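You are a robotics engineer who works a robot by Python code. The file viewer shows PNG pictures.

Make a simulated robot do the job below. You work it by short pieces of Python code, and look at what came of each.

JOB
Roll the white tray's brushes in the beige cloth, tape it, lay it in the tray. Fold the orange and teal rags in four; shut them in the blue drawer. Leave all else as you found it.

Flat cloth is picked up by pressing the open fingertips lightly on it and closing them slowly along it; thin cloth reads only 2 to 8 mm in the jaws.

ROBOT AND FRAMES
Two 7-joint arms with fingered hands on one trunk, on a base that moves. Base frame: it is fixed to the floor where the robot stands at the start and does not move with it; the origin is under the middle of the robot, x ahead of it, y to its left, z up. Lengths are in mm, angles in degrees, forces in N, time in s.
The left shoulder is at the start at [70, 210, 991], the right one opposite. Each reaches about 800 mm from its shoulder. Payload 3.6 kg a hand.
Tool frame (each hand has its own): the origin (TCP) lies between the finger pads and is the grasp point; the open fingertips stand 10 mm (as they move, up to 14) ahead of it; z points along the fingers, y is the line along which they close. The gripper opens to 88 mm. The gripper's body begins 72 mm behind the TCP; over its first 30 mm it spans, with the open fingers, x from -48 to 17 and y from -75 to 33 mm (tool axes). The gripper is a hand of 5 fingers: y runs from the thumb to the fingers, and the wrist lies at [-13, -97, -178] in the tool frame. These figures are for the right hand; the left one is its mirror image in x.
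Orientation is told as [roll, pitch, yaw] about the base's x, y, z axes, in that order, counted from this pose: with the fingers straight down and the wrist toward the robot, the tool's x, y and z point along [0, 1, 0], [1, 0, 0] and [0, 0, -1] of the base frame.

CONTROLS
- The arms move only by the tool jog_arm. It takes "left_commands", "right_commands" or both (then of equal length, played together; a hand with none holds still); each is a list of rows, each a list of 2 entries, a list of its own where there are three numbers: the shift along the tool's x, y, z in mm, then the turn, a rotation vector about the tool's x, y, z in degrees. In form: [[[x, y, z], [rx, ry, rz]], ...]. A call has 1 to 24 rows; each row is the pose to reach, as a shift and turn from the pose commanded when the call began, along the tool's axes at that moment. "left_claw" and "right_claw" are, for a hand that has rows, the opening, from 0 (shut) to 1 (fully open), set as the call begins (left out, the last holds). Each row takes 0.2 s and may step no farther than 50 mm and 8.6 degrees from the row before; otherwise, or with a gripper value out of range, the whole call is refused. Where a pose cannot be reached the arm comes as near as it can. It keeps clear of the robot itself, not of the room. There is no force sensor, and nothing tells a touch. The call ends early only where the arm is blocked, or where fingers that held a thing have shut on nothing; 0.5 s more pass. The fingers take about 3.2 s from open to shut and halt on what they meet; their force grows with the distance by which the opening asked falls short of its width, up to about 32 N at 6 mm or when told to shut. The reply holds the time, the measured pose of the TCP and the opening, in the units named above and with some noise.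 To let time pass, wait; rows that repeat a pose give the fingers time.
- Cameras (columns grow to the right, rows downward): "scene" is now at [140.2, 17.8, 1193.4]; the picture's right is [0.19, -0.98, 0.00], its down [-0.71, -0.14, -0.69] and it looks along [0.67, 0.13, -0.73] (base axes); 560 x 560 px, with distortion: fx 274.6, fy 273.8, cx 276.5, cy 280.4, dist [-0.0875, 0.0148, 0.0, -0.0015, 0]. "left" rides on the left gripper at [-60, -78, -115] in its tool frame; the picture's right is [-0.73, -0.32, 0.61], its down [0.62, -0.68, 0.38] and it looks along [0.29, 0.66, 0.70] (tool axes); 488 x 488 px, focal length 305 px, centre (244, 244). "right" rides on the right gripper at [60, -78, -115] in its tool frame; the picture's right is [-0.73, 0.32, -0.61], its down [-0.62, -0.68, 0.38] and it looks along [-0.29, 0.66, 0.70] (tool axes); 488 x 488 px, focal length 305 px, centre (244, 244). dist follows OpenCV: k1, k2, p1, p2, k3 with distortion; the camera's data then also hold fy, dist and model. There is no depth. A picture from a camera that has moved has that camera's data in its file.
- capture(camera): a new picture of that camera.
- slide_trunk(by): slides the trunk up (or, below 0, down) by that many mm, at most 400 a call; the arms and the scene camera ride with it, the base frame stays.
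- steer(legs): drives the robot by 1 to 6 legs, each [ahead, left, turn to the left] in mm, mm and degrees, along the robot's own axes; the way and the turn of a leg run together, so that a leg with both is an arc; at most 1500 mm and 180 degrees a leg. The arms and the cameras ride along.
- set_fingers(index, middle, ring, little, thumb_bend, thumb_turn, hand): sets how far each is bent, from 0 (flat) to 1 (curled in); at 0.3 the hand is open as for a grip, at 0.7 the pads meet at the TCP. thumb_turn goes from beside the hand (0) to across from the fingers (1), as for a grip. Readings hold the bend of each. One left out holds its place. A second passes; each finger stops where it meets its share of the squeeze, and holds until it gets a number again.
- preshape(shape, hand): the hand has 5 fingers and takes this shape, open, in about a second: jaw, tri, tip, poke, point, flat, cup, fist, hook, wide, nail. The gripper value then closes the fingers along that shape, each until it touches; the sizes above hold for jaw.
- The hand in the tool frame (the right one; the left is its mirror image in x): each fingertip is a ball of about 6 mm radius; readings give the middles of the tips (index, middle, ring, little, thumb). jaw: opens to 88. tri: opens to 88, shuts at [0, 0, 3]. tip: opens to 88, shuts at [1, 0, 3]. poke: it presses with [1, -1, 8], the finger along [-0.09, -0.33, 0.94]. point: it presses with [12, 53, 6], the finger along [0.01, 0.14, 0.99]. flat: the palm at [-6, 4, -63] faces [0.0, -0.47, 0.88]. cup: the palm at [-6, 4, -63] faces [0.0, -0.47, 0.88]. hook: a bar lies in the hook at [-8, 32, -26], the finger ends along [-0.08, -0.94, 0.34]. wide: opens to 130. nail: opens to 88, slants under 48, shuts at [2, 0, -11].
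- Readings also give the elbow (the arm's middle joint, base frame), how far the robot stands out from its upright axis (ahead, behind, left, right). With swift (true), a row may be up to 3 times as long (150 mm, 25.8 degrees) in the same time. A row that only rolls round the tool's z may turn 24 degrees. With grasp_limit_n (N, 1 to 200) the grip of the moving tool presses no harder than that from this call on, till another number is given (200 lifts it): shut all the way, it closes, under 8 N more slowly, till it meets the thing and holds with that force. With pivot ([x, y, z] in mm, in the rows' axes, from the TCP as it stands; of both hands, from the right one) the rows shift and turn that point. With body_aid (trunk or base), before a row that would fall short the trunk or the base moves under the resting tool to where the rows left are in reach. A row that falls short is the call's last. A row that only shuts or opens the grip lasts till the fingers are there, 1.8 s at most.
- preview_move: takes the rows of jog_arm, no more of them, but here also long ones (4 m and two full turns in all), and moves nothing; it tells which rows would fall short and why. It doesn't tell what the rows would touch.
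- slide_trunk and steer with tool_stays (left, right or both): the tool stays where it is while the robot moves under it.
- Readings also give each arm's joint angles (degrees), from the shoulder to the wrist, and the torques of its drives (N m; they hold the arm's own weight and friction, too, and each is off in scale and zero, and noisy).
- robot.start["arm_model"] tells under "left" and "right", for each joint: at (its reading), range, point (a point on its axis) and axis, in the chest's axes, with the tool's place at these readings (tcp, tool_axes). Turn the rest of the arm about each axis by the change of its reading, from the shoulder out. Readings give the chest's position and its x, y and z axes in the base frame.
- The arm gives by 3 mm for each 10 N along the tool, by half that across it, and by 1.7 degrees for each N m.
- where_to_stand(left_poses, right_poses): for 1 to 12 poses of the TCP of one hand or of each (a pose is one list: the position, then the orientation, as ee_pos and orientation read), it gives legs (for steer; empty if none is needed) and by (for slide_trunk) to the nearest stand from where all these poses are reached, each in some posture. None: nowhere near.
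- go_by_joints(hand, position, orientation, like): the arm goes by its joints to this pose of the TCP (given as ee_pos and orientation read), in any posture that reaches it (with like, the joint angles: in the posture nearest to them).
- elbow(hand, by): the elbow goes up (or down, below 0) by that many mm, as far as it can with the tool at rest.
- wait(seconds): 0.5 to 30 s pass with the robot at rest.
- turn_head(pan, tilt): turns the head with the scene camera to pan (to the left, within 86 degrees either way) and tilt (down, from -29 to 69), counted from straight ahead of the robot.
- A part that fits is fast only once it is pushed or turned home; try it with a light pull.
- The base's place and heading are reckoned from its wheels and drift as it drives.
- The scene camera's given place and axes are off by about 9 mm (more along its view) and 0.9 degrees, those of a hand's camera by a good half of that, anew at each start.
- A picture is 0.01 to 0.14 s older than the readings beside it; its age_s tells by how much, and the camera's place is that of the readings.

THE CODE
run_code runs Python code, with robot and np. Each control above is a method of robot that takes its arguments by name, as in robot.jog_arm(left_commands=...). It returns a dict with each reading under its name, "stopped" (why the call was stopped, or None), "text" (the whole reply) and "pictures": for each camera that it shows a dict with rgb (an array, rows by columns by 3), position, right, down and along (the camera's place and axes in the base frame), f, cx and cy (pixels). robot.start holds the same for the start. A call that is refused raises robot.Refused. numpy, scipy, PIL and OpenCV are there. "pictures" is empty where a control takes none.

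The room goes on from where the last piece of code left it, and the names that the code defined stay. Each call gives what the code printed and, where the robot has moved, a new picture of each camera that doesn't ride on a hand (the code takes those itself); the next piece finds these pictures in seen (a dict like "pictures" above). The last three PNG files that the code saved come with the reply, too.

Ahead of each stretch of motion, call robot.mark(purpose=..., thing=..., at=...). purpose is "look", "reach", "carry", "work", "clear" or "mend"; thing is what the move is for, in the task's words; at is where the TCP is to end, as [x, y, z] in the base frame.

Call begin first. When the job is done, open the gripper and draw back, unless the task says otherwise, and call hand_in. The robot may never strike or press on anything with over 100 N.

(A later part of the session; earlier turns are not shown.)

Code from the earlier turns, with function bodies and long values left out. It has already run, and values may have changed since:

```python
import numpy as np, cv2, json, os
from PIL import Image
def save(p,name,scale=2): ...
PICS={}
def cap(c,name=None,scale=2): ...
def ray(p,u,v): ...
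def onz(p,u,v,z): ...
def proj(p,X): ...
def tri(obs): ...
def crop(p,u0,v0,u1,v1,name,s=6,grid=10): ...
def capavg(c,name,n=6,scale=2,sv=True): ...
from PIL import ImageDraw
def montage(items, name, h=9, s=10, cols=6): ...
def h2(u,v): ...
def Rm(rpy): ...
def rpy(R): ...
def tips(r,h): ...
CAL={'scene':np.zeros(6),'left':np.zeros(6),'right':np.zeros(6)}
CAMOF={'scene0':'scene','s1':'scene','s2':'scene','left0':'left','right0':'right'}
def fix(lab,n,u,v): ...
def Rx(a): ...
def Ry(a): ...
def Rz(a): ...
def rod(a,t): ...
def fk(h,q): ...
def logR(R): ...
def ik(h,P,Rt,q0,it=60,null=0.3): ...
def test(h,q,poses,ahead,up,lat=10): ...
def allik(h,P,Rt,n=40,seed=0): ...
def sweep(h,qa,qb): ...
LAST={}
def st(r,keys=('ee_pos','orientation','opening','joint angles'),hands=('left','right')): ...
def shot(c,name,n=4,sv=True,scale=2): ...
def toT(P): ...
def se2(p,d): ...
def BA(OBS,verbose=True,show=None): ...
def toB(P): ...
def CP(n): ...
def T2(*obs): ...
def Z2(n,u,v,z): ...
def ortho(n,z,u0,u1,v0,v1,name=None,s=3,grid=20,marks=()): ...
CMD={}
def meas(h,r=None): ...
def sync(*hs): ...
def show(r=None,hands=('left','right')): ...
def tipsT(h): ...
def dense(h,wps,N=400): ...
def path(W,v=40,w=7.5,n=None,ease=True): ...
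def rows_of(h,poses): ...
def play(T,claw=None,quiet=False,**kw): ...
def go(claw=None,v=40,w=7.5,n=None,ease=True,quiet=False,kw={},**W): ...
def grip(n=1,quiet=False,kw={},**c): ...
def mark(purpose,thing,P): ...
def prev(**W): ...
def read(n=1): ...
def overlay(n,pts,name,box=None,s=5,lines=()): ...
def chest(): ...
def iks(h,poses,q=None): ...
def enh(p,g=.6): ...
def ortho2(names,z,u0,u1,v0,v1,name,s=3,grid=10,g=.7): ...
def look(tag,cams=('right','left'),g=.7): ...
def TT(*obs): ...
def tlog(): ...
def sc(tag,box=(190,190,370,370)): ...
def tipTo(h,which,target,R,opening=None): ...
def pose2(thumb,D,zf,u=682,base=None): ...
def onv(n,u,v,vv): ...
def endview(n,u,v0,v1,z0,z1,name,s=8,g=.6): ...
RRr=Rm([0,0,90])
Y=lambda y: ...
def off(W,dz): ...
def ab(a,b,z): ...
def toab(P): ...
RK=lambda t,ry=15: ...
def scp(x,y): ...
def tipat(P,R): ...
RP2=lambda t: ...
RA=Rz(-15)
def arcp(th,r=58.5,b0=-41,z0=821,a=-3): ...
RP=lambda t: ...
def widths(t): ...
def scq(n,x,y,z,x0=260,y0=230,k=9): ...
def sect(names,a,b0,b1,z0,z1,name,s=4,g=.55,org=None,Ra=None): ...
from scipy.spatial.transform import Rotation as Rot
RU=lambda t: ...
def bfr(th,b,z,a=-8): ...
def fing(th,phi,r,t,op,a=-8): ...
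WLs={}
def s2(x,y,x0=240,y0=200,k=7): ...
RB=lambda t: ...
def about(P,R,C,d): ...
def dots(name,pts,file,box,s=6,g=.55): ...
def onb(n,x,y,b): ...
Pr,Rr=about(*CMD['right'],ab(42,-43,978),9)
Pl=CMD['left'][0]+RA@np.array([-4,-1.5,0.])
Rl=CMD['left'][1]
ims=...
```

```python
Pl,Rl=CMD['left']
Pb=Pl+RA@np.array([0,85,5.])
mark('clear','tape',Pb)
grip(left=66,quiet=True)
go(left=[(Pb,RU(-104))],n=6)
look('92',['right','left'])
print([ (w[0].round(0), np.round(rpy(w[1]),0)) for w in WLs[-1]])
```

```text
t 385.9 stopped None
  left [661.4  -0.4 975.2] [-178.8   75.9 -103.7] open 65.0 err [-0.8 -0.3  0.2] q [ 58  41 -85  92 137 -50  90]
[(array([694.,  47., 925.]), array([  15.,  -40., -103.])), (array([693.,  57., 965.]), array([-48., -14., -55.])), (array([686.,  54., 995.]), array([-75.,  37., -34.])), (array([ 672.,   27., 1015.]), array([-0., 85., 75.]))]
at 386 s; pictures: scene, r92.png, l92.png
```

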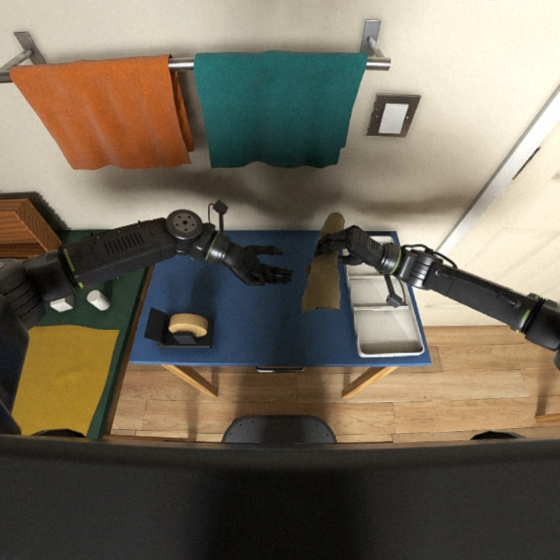

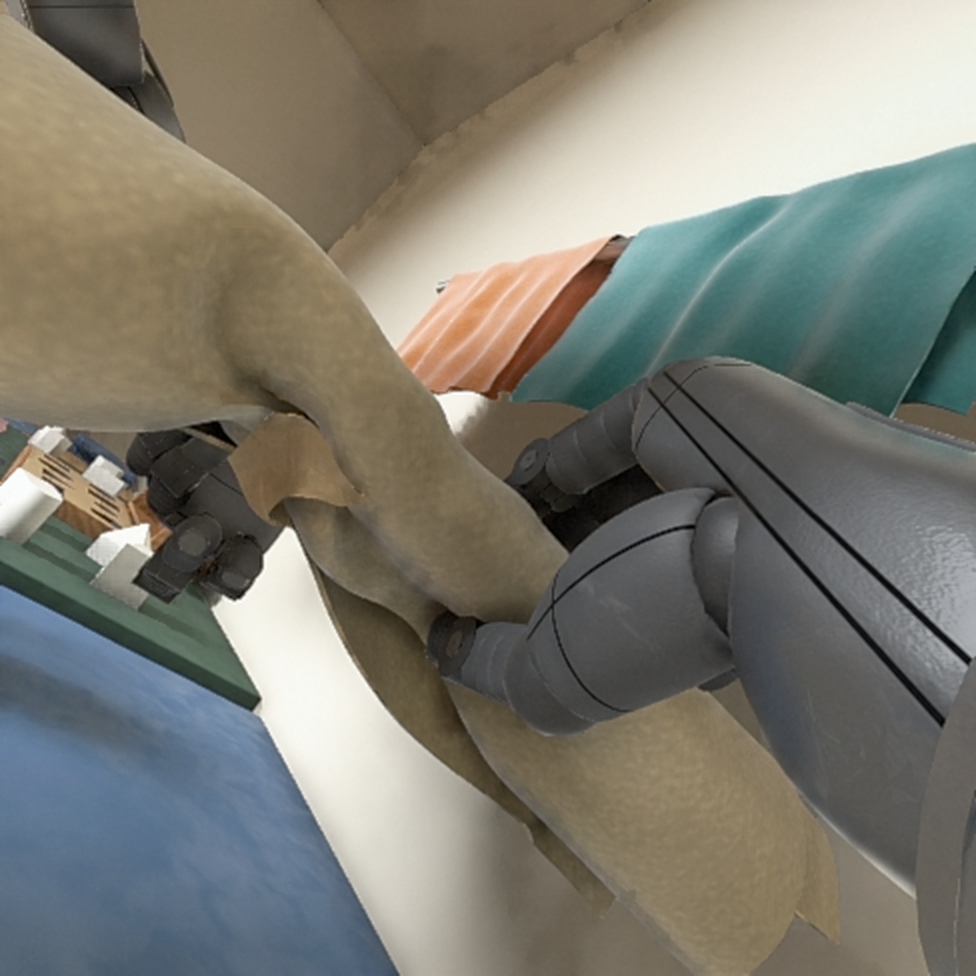

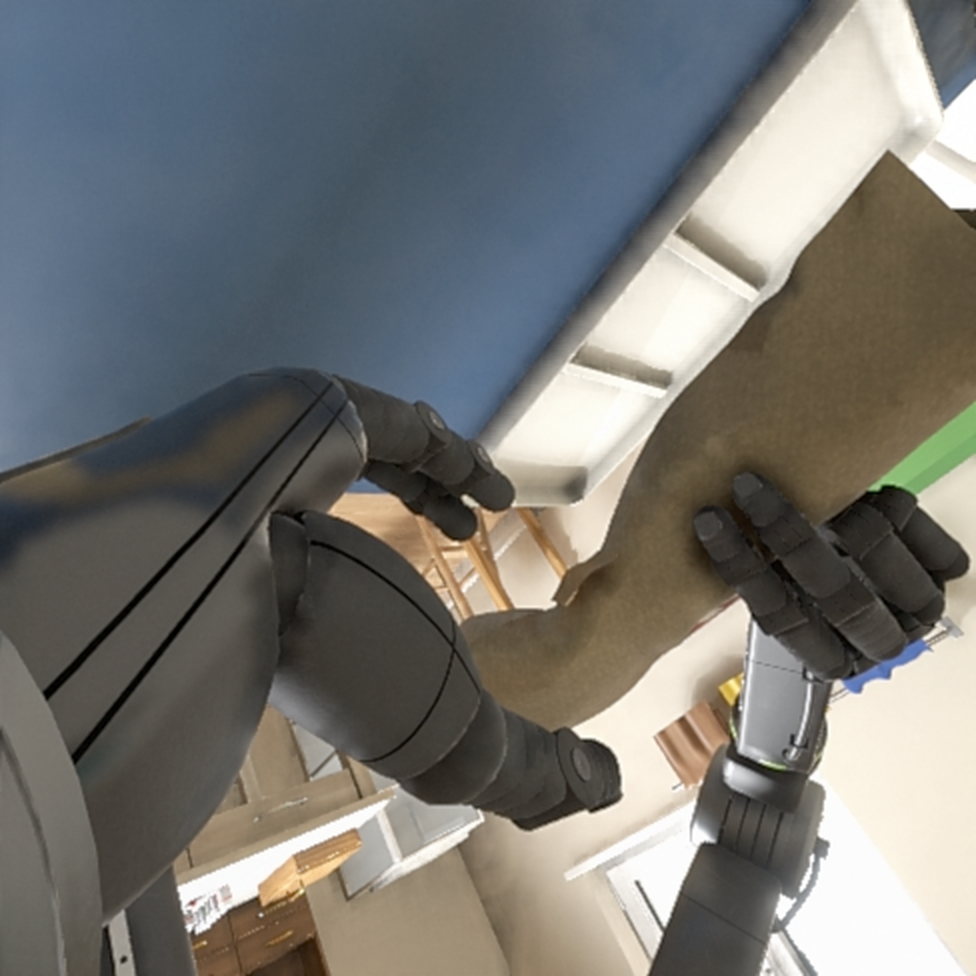

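```python
print(LAST['trunk travel left (down, up)'],LAST['stands out'],LAST['robot x, y, heading'],LAST['chest position'])
for k in PICS:
    if CAMOF.get(k)=='scene':
        p=CP(k); print(k,p['position'].round(0),p['along'].round(2),end=' | ')
print()
shot('scene','s92',n=8,sv=False)
crop(enh(PICS['s92'],.8),0,10,215,185,'c1.png',6,10)
crop(enh(PICS['s92'],.8),185,10,400,185,'c2.png',6,10)
print(robot.start['arm_model']['right'])
```

```text
[-777.0, 163.0] [560.0, 270.0, 460.0, 510.0] [220.4, 54.9, 12.0] [220.0, 54.1, 1241.3]
scene0 [ 146.  -13. 1187.] [ 0.7  0.  -0.7] | s1 [ 165.    4. 1255.] [ 1.   0.1 -0.2] | s2 [ 125.   56. 1195.] [ 0.5  0.5 -0.7] | s3 [ 125.   55. 1345.] [ 0.5  0.5 -0.7] | s4 [ 355.    7. 1319.] [ 0.5  0.  -0.9] | s5 [ 356.    7. 1318.] [ 0.5  0.  -0.9] | s6 [ 356.    8. 1318.] [ 0.5  0.  -0.9] | s7 [ 356.    7. 1319.] [ 0.5  0.  -0.9] | s8 [ 356.    7. 1318.] [ 0.5  0.  -0.9] | s9 [ 356.    8. 1318.] [ 0.5  0.  -0.9] | s10 [ 355.    7. 1318.] [ 0.5  0.  -0.9] | s11 [ 356.    8. 1318.] [ 0.5  0.  -0.9] | s12 [ 356.    6. 1319.] [ 0.5  0.  -0.9] | s13 [ 356.    6. 1319.] [ 0.5  0.  -0.9] | s17 [ 356.    7. 1319.] [ 0.5  0.  -0.9] | s18 [ 356.    8. 1319.] [ 0.5  0.  -0.9] | s19 [ 356.    8. 1319.] [ 0.5  0.  -0.9] | s20 [ 356.    8. 1317.] [ 0.5  0.  -0.9] | s22 [ 356.    7. 1318.] [ 0.5  0.  -0.9] | s23 [ 355.    7. 1319.] [ 0.5  0.  -0.9] | s25 [ 356.    8. 1318.] [ 0.5  0.  -0.9] | s26 [ 356.    8. 1318.] [ 0.5  0.  -0.9] | s27 [ 356.    7. 1318.] [ 0.5  0.  -0.9] | s28 [ 356.    7. 1318.] [ 0.5  0.  -0.9] | s30 [ 356.    7. 1319.] [ 0.5  0.  -0.9] | s31 [ 356.    7. 1319.] [ 0.5  0.  -0.9] | s34 [ 356.    7. 1319.] [ 0.5  0.  -0.9] | s35 [ 356.    6. 1314.] [ 0.5  0.  -0.9] | s36 [ 356.    7. 1319.] [ 0.5  0.  -0.9] | s38 [ 355.    7. 1319.]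 [ 0.5  0.  -0.9] | s40 [ 355.    7. 1319.] [ 0.5  0.  -0.9] | s41 [ 356.    7. 1319.] [ 0.5  0.  -0.9] | s42 [ 356.    7. 1319.] [ 0.5  0.  -0.9] | s45 [ 356.    7. 1320.] [ 0.5  0.  -0.9] | s46 [ 356.    7. 1320.] [ 0.5  0.  -0.9] | s47 [ 356.    8. 1318.] [ 0.5  0.  -0.9] | s48 [ 356.    7. 1319.] [ 0.5  0.  -0.9] | s50 [ 356.    6. 1318.] [ 0.5  0.  -0.9] | s51 [ 356.    6. 1318.] [ 0.5  0.  -0.9] | s52 [ 354.    8. 1319.] [ 0.5  0.  -0.9] | s54 [ 354.    8. 1319.] [ 0.5  0.  -0.9] | s55 [ 354.    8. 1319.] [ 0.5  0.  -0.9] | s56 [ 355.    8. 1419.] [ 0.5  0.  -0.9] | s59 [ 356.    9. 1419.] [ 0.5  0.  -0.9] | s60 [ 356.    7. 1419.] [ 0.5  0.  -0.9] | s61 [ 356.    6. 1419.] [ 0.5  0.  -0.9] | s62 [ 356.    6. 1419.] [ 0.5  0.  -0.9] | s66 [ 357.    7. 1419.] [ 0.5  0.  -0.9] | s67 [ 357.    7. 1419.] [ 0.5  0.  -0.9] | s69 [ 356.    6. 1419.] [ 0.5  0.  -0.9] | s70 [ 356.    6. 1419.] [ 0.5  0.  -0.9] | s74 [ 356.    6. 1420.] [ 0.5  0.  -0.9] | s75 [ 356.    6. 1420.] [ 0.5  0.  -0.9] | s76 [ 357.    7. 1419.] [ 0.5  0.  -0.9] | s78 [ 357.    7. 1419.] [ 0.5  0.  -0.9] | s79 [ 357.    7. 1420.] [ 0.5  0.  -0.9] | s80 [ 357.    7. 1420.] [ 0.5  0.  -0.9] | s81 [ 357.    7. 1420.] [ 0.5  0.  -0.9] | s82 [ 357.    7. 1420.] [ 0.5  0.  -0.9] | s83 [ 357.    7. 1419.] [ 0.5  0.  -0.9] | s84 [ 357.    6. 1419.] [ 0.5  0.  -0.9] | s85 [ 356.    6. 1419.] [ 0.5  0.  -0.9] | s87 [ 356.    6. 1420.] [ 0.5  0.  -0.9] | s88 [ 356.    6. 1420.] [ 0.5  0.  -0.9] | 
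{'at': [110.18, 46.07, -107.59, 112.14, -113.5, 67.89, -107.49], 'range': [[-66.0, 170.0], [-23.0, 147.0], [-147.0, 147.0], [2.0, 144.0], [-164.0, 164.0], [-81.0, 81.0], [-172.0, 172.0]], 'point': [[67.5, -142.8, 0.3], [67.5, -210.7, 0.2], [127.4, -277.0, 22.4], [288.9, -412.4, 72.7], [356.4, -342.2, 66.4], [445.2, -167.1, 40.3], [478.4, -167.1, -3.6]], 'axis': [[0.0, -1.0, -0.0004], [0.3473, 0.0004, -0.9377], [0.6506, -0.7203, 0.2407], [-0.127, 0.2093, 0.9696], [0.4482, 0.8841, -0.1321], [-0.7609, 0.2997, -0.5755], [0.6035, 0.0007, -0.7974]], 'slides': [False, False, False, False, False, False, False], 'tcp': [542.4, -154.4, -137.4], 'tool_axes': [[-0.0011, 1.0, 0.0], [1.0, 0.0011, 0.0021], [0.0021, 0.0, -1.0]]}
at 386 s; pictures: c1.png, c2.png
```

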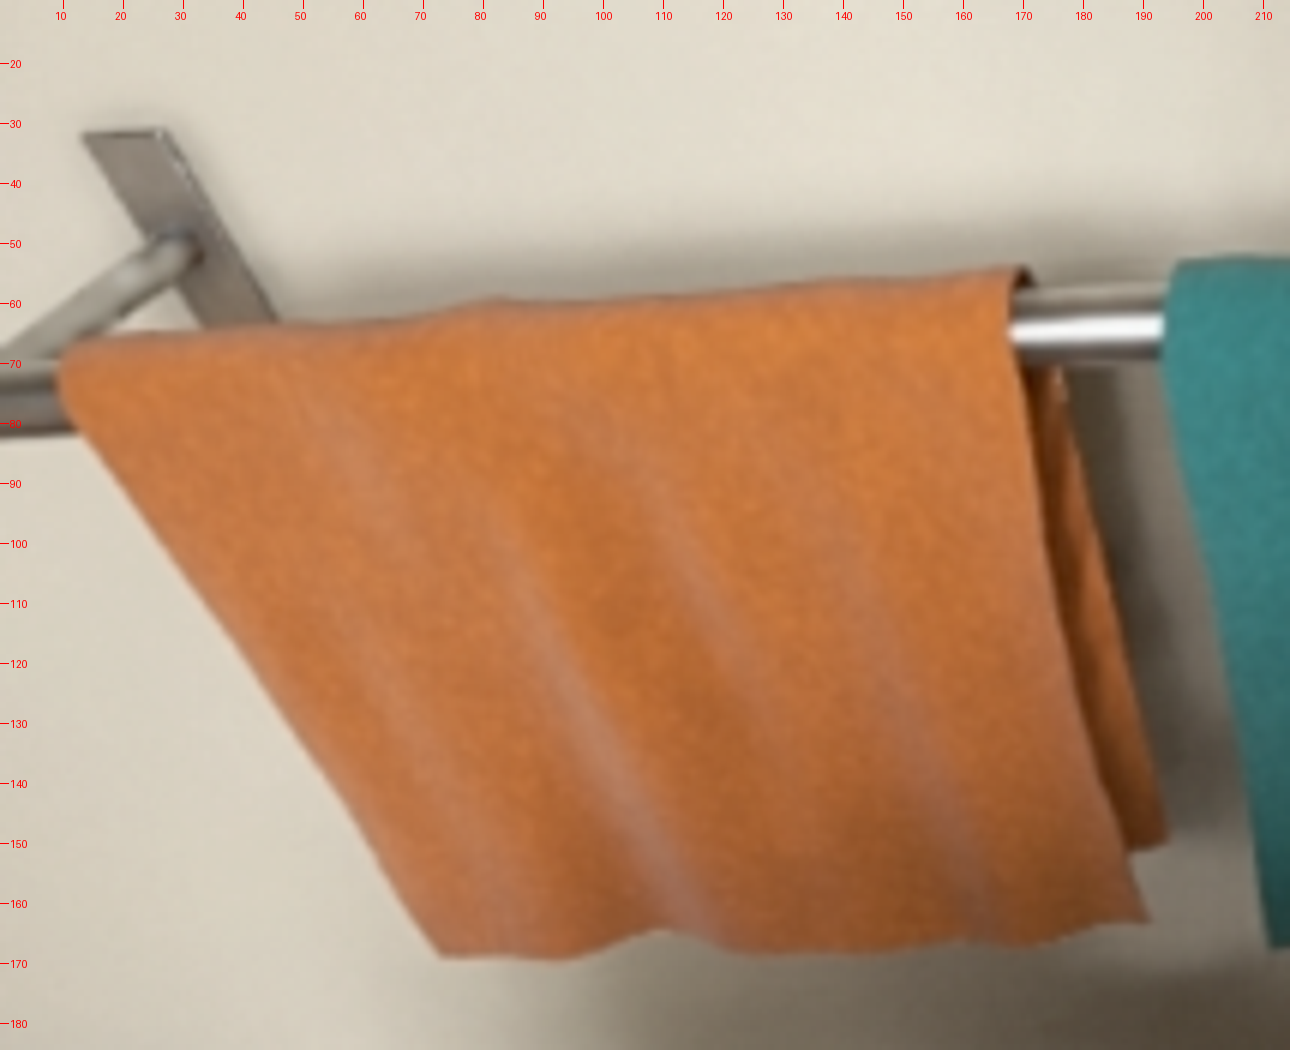

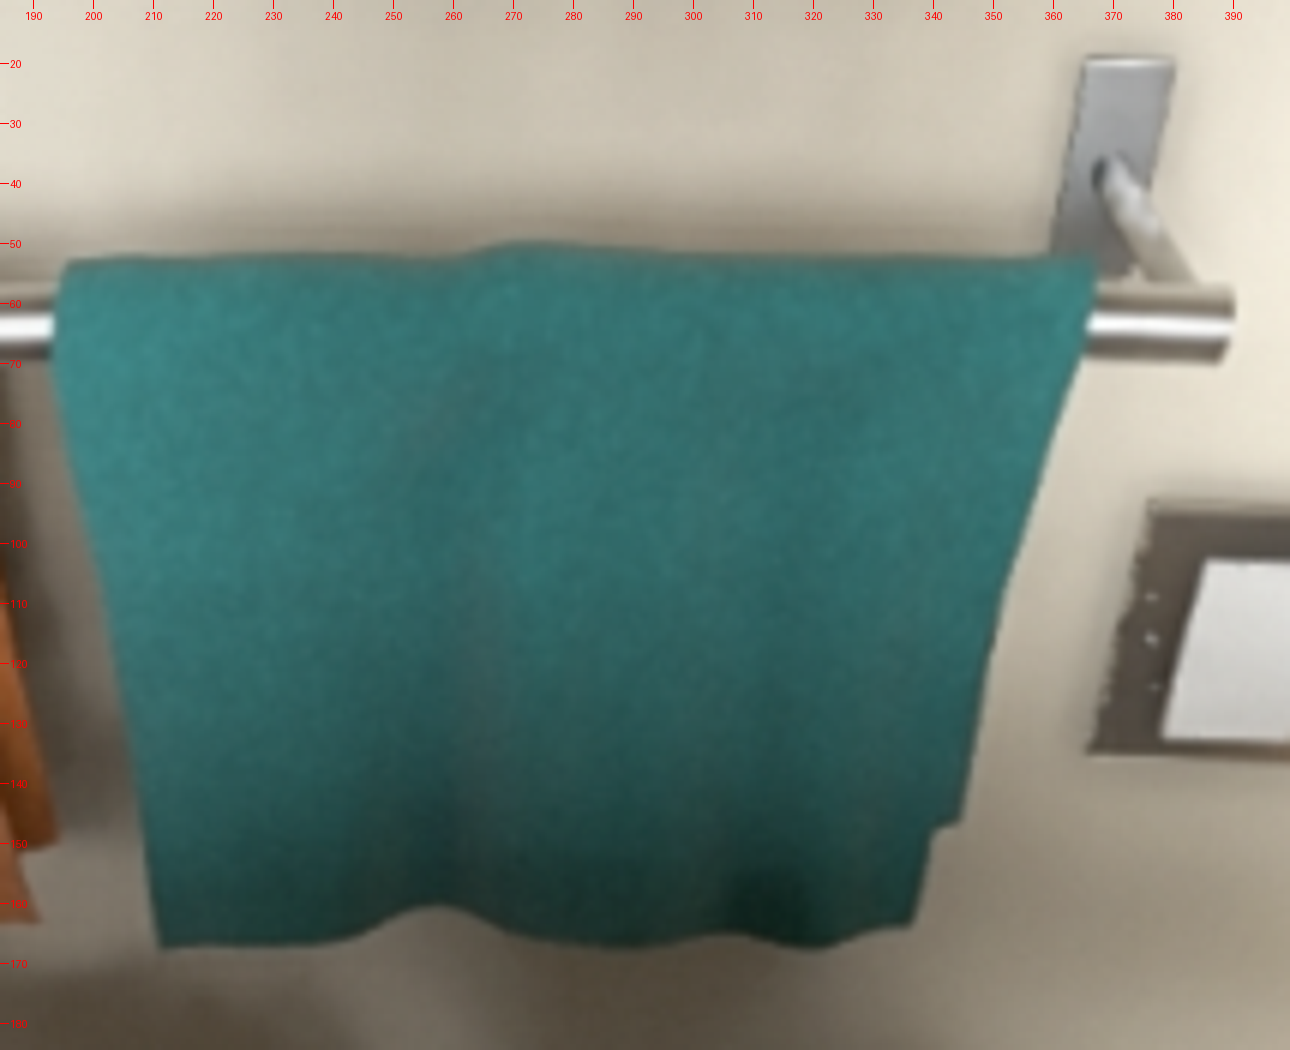

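```python
print(CAL)
save(enh(PICS['s1'],.9),'c1.png')
save(enh(PICS['s55'],.9),'c2.png')
crop(enh(PICS['r88'],1.0),190,30,488,230,'c3.png',4,10)
```

```text
{'scene': array([ 2. ,  0.7,  8. , -0.8, -0.7,  0.1]), 'left': array([-5.3, -2.7, -2.4, -0.1, -0.1,  0. ]), 'right': array([ 2.3, -1.3, -4.6, -0.3,  0.1,  0. ])}
at 386 s; pictures: c1.png, c2.png, c3.png
```

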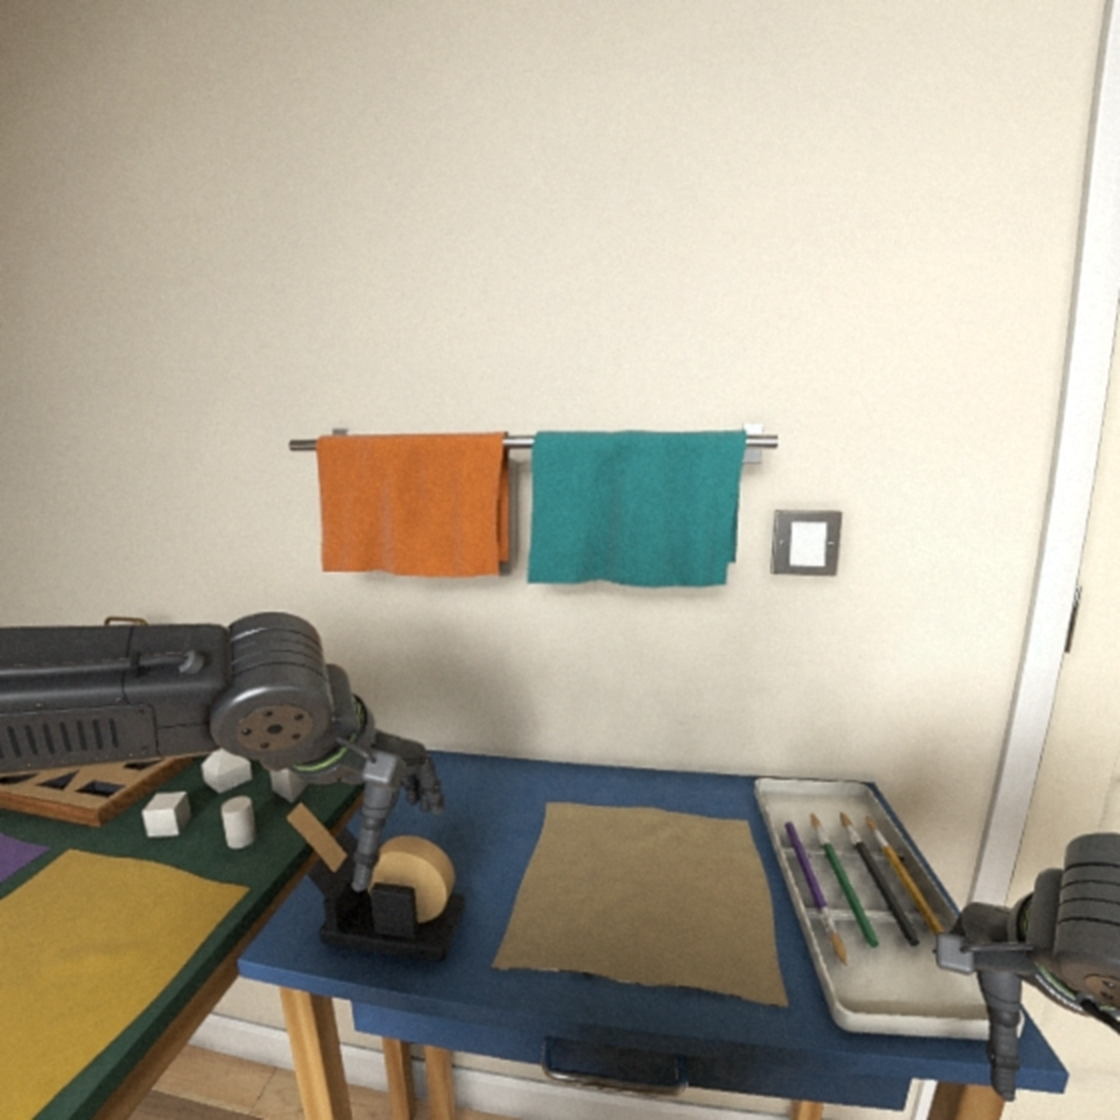

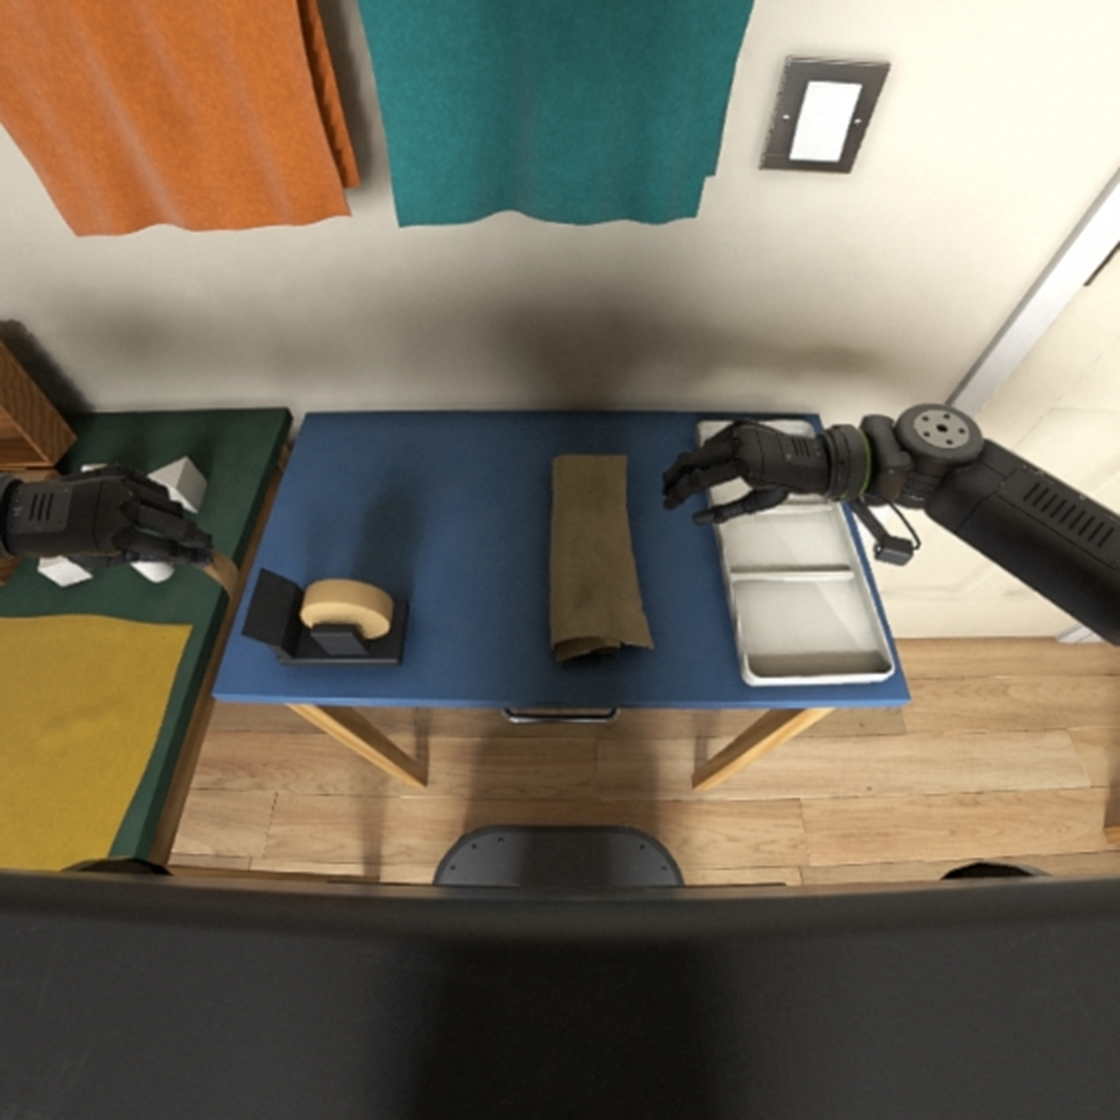

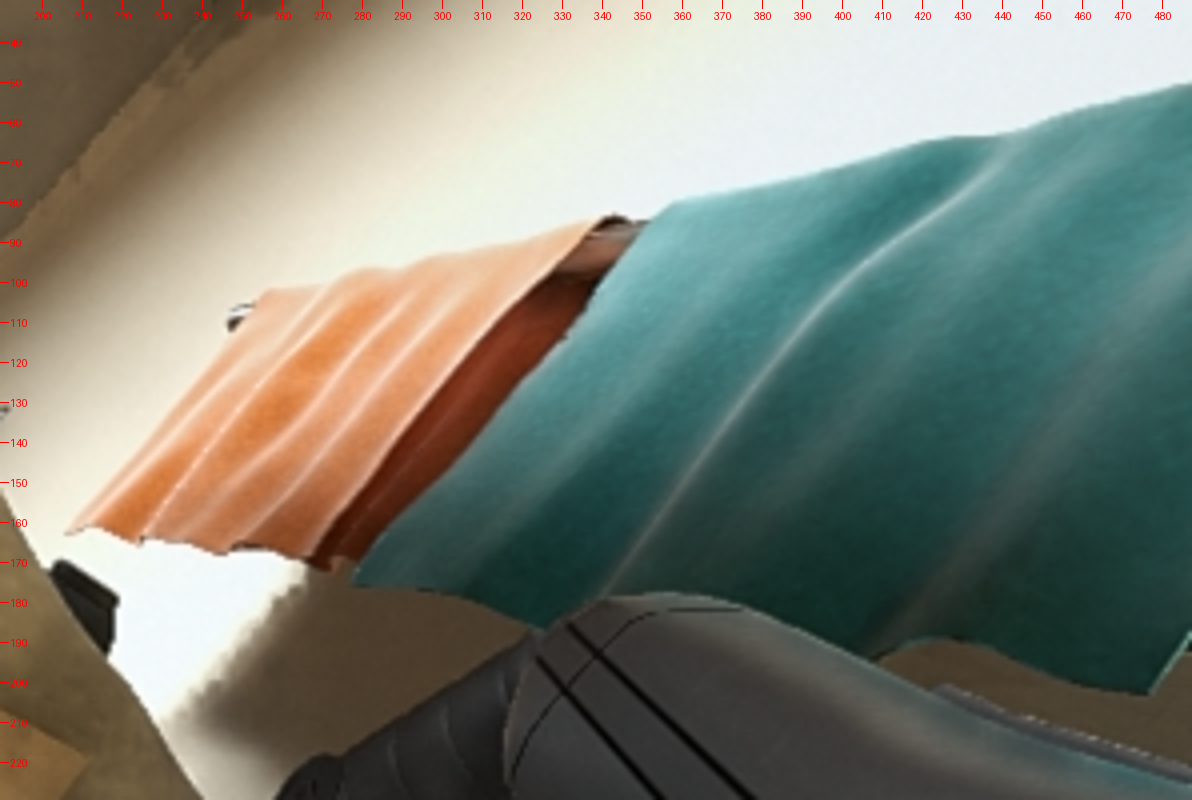

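```python
crop(enh(PICS['s1'],.9),135,200,270,300,'c1.png',9,10)
crop(enh(PICS['s1'],.9),255,200,400,300,'c2.png',9,10)
def T1(*obs): return tri([(CP(n),u,v) for n,u,v in obs])
print('rail right end',T1(('s92',389.5,63.5),('s1',388.5,220.5)))
print('teal fr R',T1(('s92',336.5,163.5),('s1',362.7,291.7),('s55',347.8,107.8),('r88',477,202.7)))
print('teal fr L',T1(('s92',210.8,167.5),('s1',263.7,291),('s55',199.3,112.7),('r88',277.3,175.5)))
print('teal bk R',T1(('s92',344.5,146.3),('s1',367.7,280.5),('s55',357.5,87.5)))
print('or fr R',T1(('s92',191,163),('s1',249,287.3),('s55',175.3,106.7)))
print('or bk R',T1(('s92',194,149.5),('s1',254.5,280),('s55',179.5,92)))
print('or fr L',T1(('s92',73,169),('s1',161,285.3),('s55',38,117.5),('r88',205.5,162.7)))
print('or top R',T1(('s92',169.5,54),('s1',252.5,215.7),('r88',342,83)))
print('teal top L',T1(('s92',196,53),('s1',268.5,215.7),('r88',358,80)))
print('teal top R',T1(('s92',366,52.5),('s1',372,215)))
print('or top L',T1(('s92',11,66.5),('s1',159.5,218),('r88',256,102)))
print('plate R top',T1(('s92',372.7,19.3),('s1',376.5,212)))
```

```text
rail right end (array([ 797.8, -144.4, 1269.7]), [0.2, 0.2])
teal fr R (array([ 790.1,  -95.2, 1109.7]), [0.7, 0.8, 0.3, 0.2])
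teal fr L (array([ 787.6,  133.8, 1104.2]), [1.0, 0.7, 0.4, 0.3])
teal bk R (array([ 809.4, -108.4, 1132. ]), [0.9, 0.7, 0.8])
or fr R (array([ 791.6,  170.1, 1111.9]), [0.4, 0.3, 0.6])
or bk R (array([ 809.7,  162.6, 1126.6]), [1.7, 2.2, 0.7])
or fr L (array([ 790.6,  403.4, 1109.3]), [0.2, 0.4, 0.1, 0.3])
or top R (array([ 792.7,  159. , 1280.5]), [4.3, 0.7, 5.0])
teal top L (array([ 791.8,  123.5, 1279. ]), [5.8, 2.9, 8.5])
teal top R (array([ 799. , -108.7, 1281.4]), [0.1, 0.1])
or top L (array([ 791.8,  394.6, 1278.2]), [6.1, 1.5, 7.5])
plate R top (array([ 907.9, -138. , 1293.4]), [1.1, 1.1])
at 386 s; pictures: c1.png, c2.png
```

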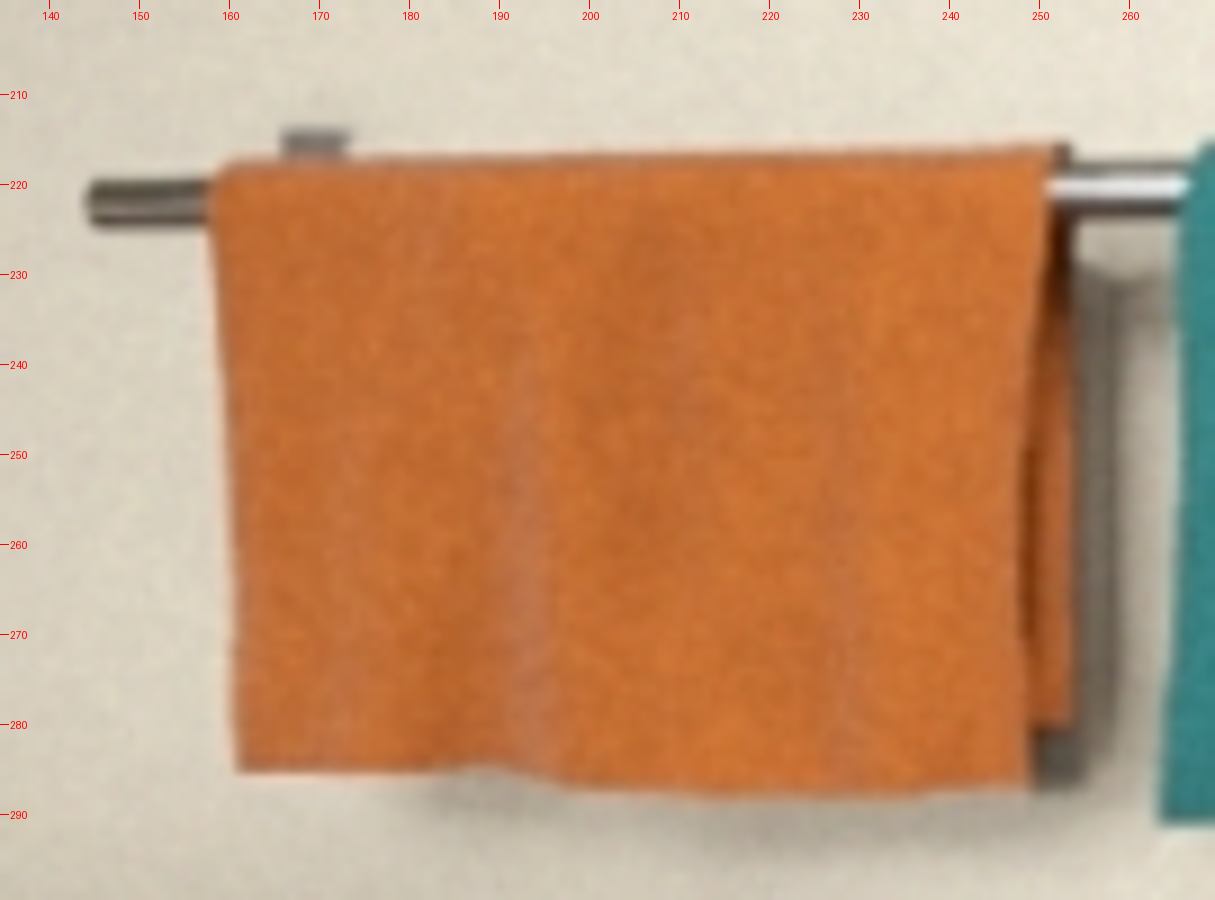

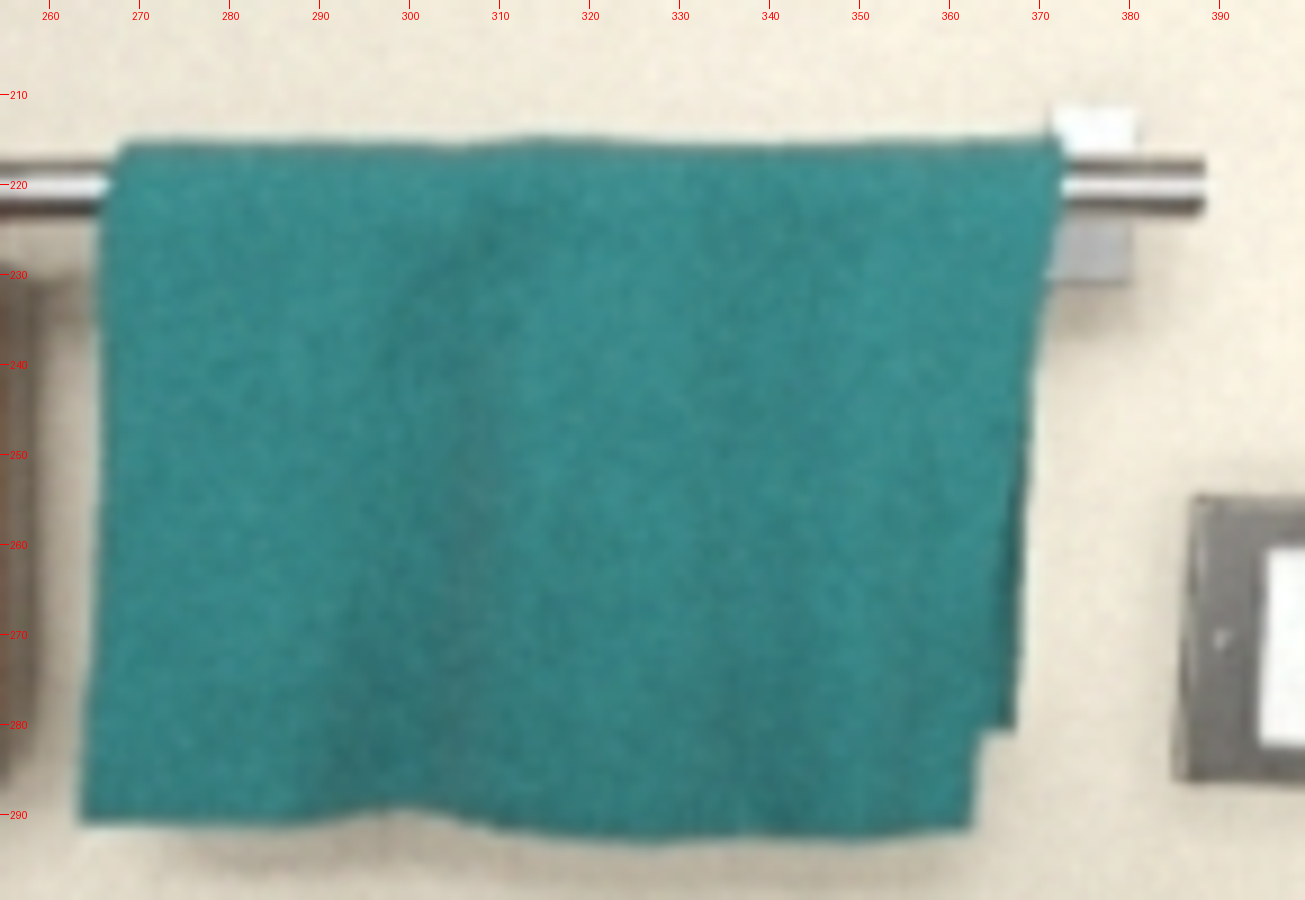

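```python
crop(enh(PICS['s1'],.6),160,480,480,560,'c1.png',4,10)
p=PICS['scene0']; save(enh(p,.7),'c2.png')
a=np.array(Image.fromarray(enh(PICS['s55'],.7)['rgb']).crop((240,335,320,375)).resize((1120,560),Image.BICUBIC))
b=np.array(Image.fromarray(enh(PICS['s92'],.7)['rgb']).crop((240,345,320,385)).resize((1120,560),Image.BICUBIC))
Image.fromarray(np.vstack([a,b])).save('c3.png')
```

```text
at 386 s; pictures: c1.png, c2.png, c3.png
```

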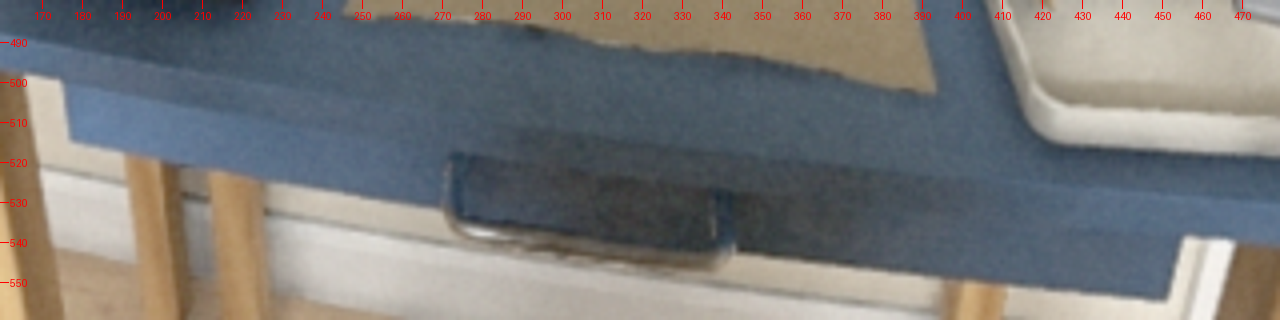

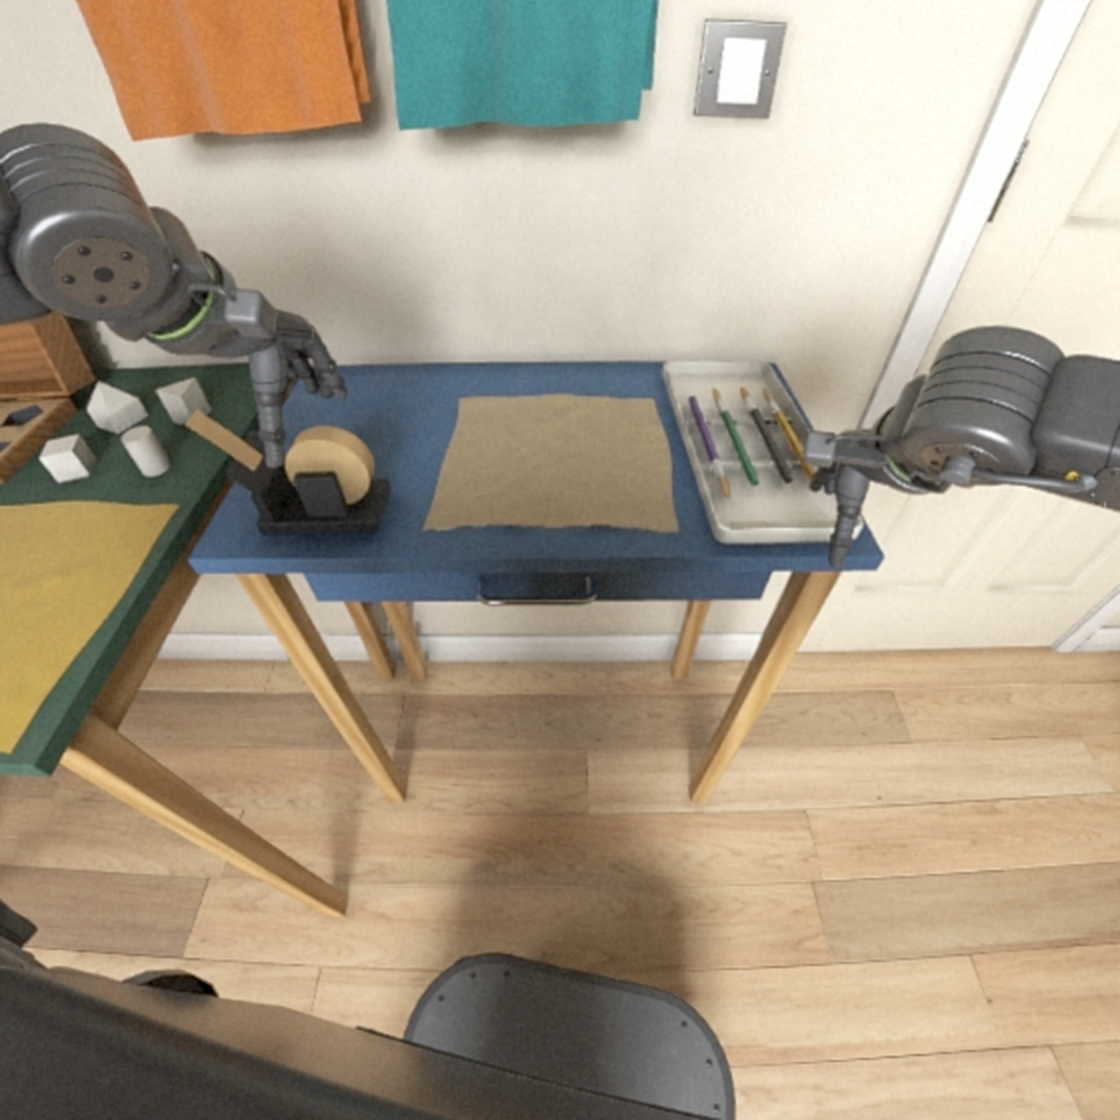

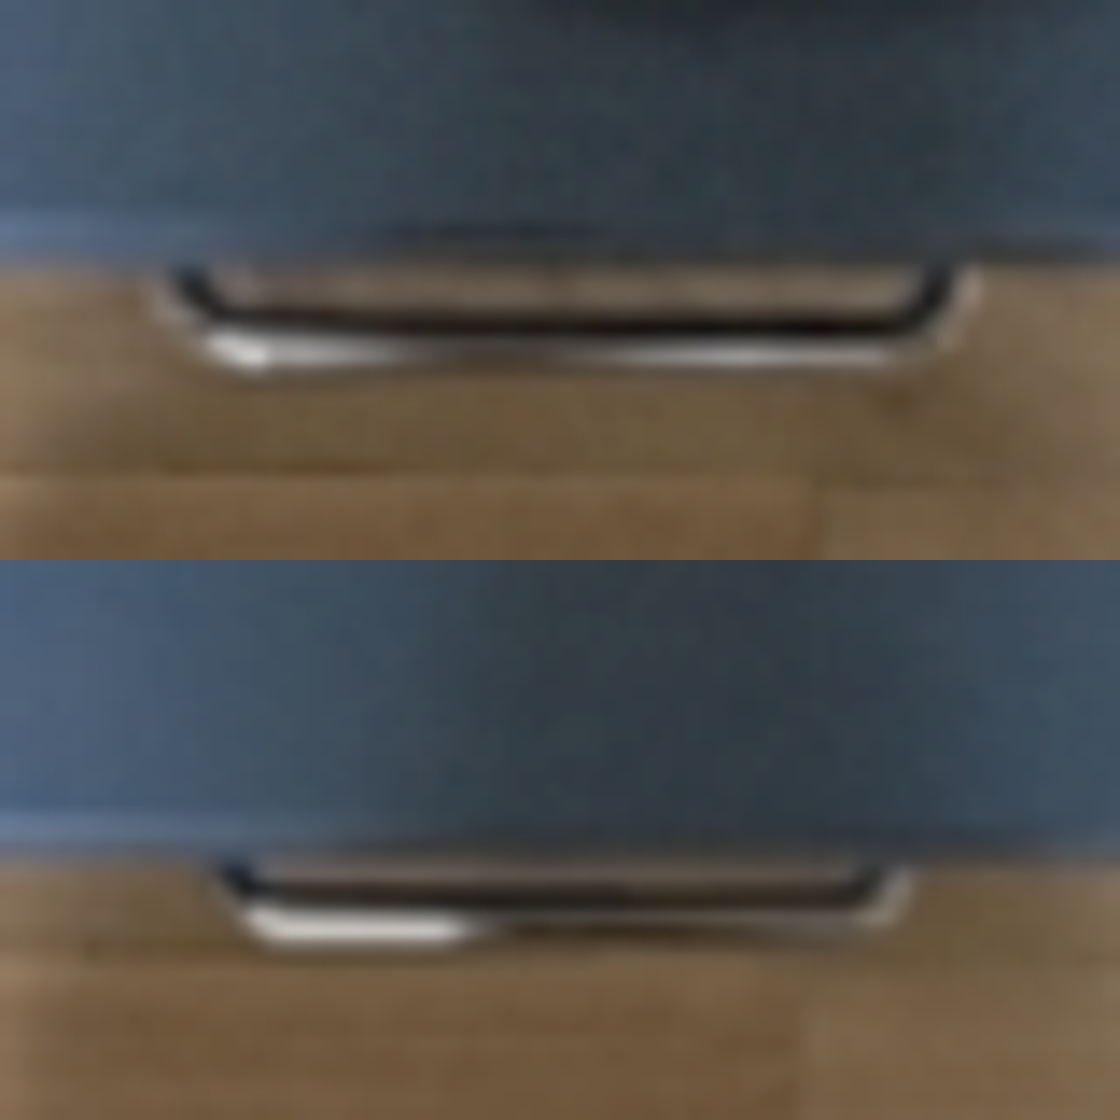

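```python
print('bar mid',T1(('s55',240+567/14-.5,335+342/14-.5),('s92',240+565/14-.5,345+(912-560)/14-.5),('s1',306,542),('scene0',268.5,300.3)))
print('bar L',T1(('s55',240+215/14-.5,335+335/14-.5),('s1',274.5,536),('scene0',241.5,300)))
print('bar R',T1(('s55',240+925/14-.5,335+335/14-.5),('s1',339,545),('scene0',296,299.5)))
def onu(n,x,y,u):
    o,d=ray(CP(n),x,y); return (o+d*(u-o[0])/d[0]).round(1)
print('front BL',T1(('s1',176.5,514.5),('scene0',158.3,299.5)),'BR',T1(('s1',451,554.5),('scene0',380,298.5)))
for u in (525,535,545): print(u,onu('scene0',158.3,299.5,u),onu('scene0',380,298.5,u),onu('s1',176.5,514.5,u),onu('s1',451,554.5,u), onu('scene0',240,286.5,u))
print('top lower edge',onu('scene0',98,286.5,509),onu('scene0',438,284.5,509),onu('scene0',94.5,279,509))
print('base front',[Z2('s92',556,831,z).round(0) for z in (100,200,300)], T1(('s92',278,415),('s55',279,412.5)))
print('green corner',Z2('scene0',38,755,800),Z2('s92',316,458,800))
RT=lambda phi,yaw=0: Rz(yaw)@Ry(-phi)@Rm([0,0,0])
print(RT(45).round(2))
iks('right',[(np.array([705,-240,816.]),Rx(t)@RRr) for t in (20,10,0)])
for h,v in (('left',101),('right',-82)): iks(h,[(np.array([798,v,1270.]),RT(45))],q=np.array([60,40,-70,90,-90*(1 if h=='right' else -1),0,0.]))
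print(robot.start['arm_model']['left'])
```

```text
bar mid (array([513.9,   7.3, 721.8]), [0.2, 0.5, 1.1, 0.8])
bar L (array([513. ,  63.4, 725.5]), [1.6, 0.5, 1.6])
bar R (array([514.6, -49.7, 723.4]), [1.5, 0.9, 2.4])
front BL (array([541.5, 267.5, 692.7]), [0.8, 0.8]) BR (array([ 533.7, -246.5,  700.6]), [0.4, 0.4])
525 [525.  254.8 714. ] [ 525.  -241.6  711.5] [525.  256.9 716.6] [ 525.  -240.1  713.7] [525.   66.  756.3]
535 [535.  261.9 701.5] [ 535.  -247.7  699. ] [535.  263.9 701.7] [ 535.  -246.9  698.7] [535.   68.1 744.9]
545 [545.  268.9 689. ] [ 545.  -253.7  686.5] [545.  270.9 686.8] [ 545.  -253.6  683.7] [545.   70.2 733.6]
top lower edge [509.  358.9 777.4] [ 509.  -343.5  775.3] [509.  354.8 800.2]
base front [array([455.,  16., 100.]), array([447.,  15., 200.]), array([440.,  14., 300.])] (array([429.5,  10.8, 438.2]), [1.7, 1.7])
green corner [301.1 389.  800. ] [910.8 380.5 800. ]
[[ 0.   0.7  0.7]
 [ 1.   0.   0. ]
 [ 0.   0.7 -0.7]]
   right [ 705. -240.  816.] q [ 53.  49. -86.  60. -34.  64.  67.] err 0.0 0.0 elbow [ 474. -416. 1110.] wrist [ 718. -392.  950.]
   right [ 705. -240.  816.] q [ 54.  52. -84.  69. -48.  57.  80.] err 0.0 0.0 elbow [ 470. -424. 1119.] wrist [ 718. -366.  974.]
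   right [ 705. -240.  816.] q [ 57.  52. -85.  76. -63.  54.  94.] err 0.0 0.0 elbow [ 473. -426. 1127.] wrist [ 718. -337.  994.]
   left [ 798.  101. 1270.] q [ 119.   39. -105.  123.   27.  -78.   97.] err 0.0 0.0 elbow [ 519.  392. 1358.] wrist [ 604.  114. 1327.]
   right [ 798.  -82. 1270.] q [ 41. -23.  -9. 123. -23. -81.  -6.] err 2.5 1.3 elbow [ 500.  -78. 1048.] wrist [ 604.  -94. 1321.]
{'at': [-15.94, 120.16, 26.18, 118.88, 92.0, -55.08, 48.31], 'range': [[-66.0, 170.0], [-23.0, 147.0], [-147.0, 147.0], [2.0, 144.0], [-164.0, 164.0], [-81.0, 81.0], [-172.0, 172.0]], 'point': [[67.5, 141.9, 0.4], [67.5, 209.9, 0.4], [80.1, 289.4, 44.9], [137.6, 468.6, 152.4], [227.5, 430.5, 154.7], [382.2, 309.4, 129.7], [415.4, 309.4, 85.9]], 'axis': [[0.0, -1.0, -0.0004], [0.9622, 0.0001, -0.2722], [-0.1367, -0.8644, -0.4838], [0.2134, 0.4513, -0.8665], [-0.781, 0.6117, 0.1262], [-0.594, -0.6651, -0.4525], [-0.6052, -0.0011, 0.7961]], 'slides': [False, False, False, False, False, False, False], 'tcp': [479.8, 297.0, -47.7], 'tool_axes': [[-0.0007, 1.0, 0.0008], [1.0, 0.0007, 0.0042], [0.0042, 0.0008, -1.0]]}
at 386 s; pictures: none, as the robot has not moved
```

```python
A=np.array
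Rl0=CMD['left'][1]; Rl1=RT(50,-25)
rv=logR(Rl1@Rl0.T); print(np.degrees(np.linalg.norm(rv)))
sl=lambda R0_,R1_,f: Rot.from_rotvec(logR(R1_@R0_.T)*f).as_matrix()@R0_
WL=[(A([655,45,995.]),sl(Rl0,Rl1,.3)),(A([660,95,1010.]),sl(Rl0,Rl1,.7)),(A([670,130,1020.]),Rl1)]
iks('left',WL)
WR=[(A([700,-170,935.]),Rz(-8)@Rx(40)@RRr),(A([704,-250,885.]),Rx(18)@RRr),(A([705,-262,855.]),Rx(8)@RRr)]
iks('right',WR)
print(prev(left=WL,right=WR)[:900])
for P,R in WL: print((P+R@A([13,-97,-178.])).round(0),(P+R@A([-60,-78,-115.])).round(0))
```

```text
163.3722585930041
   left [655.  45. 995.] q [ 61.  52. -77. 114.  88. -49. 100.] err 0.0 0.0 elbow [ 482.  441. 1145.] wrist [ 648.  201. 1125.]
   left [ 660.   95. 1010.] q [ 45.  59. -67. 138.  20. -57.  95.] err 0.0 0.0 elbow [ 427.  469. 1122.] wrist [ 536.  198. 1134.]
   left [ 670.  130. 1020.] q [ 14.  62. -52. 137. -41. -39.  88.] err 0.0 0.0 elbow [ 349.  477. 1085.] wrist [ 495.  225. 1060.]
   right [ 700. -170.  935.] q [ 49.  60. -75.  85. -19.  54.  72.] err 0.0 0.0 elbow [ 436. -452. 1129.] wrist [ 686. -358. 1009.]
   right [ 704. -250.  885.] q [ 60.  58. -85.  74. -38.  63.  78.] err 0.0 0.0 elbow [ 457. -448. 1150.] wrist [ 717. -397. 1024.]
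   right [ 705. -262.  855.] q [ 60.  57. -86.  75. -50.  59.  84.] err 0.0 0.0 elbow [ 462. -443. 1146.] wrist [ 718. -383. 1018.]
every row is in reach
left fingertips at the last pose, as now bent (base frame): [[654.0, 251.0, 1047.0], [657.0, 264.0, 1048.0], [595.0, 293.0, 1045.0], [592.0, 303.0, 1048.0], [606.0, 269.0, 989.0]]
right fingertips at the last pose, as now bent (base frame): [[735.0, -108.0, 854.0], [749.0, -104.0, 854.0], [766.0, -120.0, 910.0], [776.0, -120.0, 913.0], [744.0, -124.0, 853.0]]
[ 647.  201. 1125.] [ 688.  111. 1127.]
[ 536.  198. 1134.] [ 560.  103. 1124.]
[ 495.  226. 1060.] [ 519.  134. 1034.]
at 386 s; pictures: scene
```

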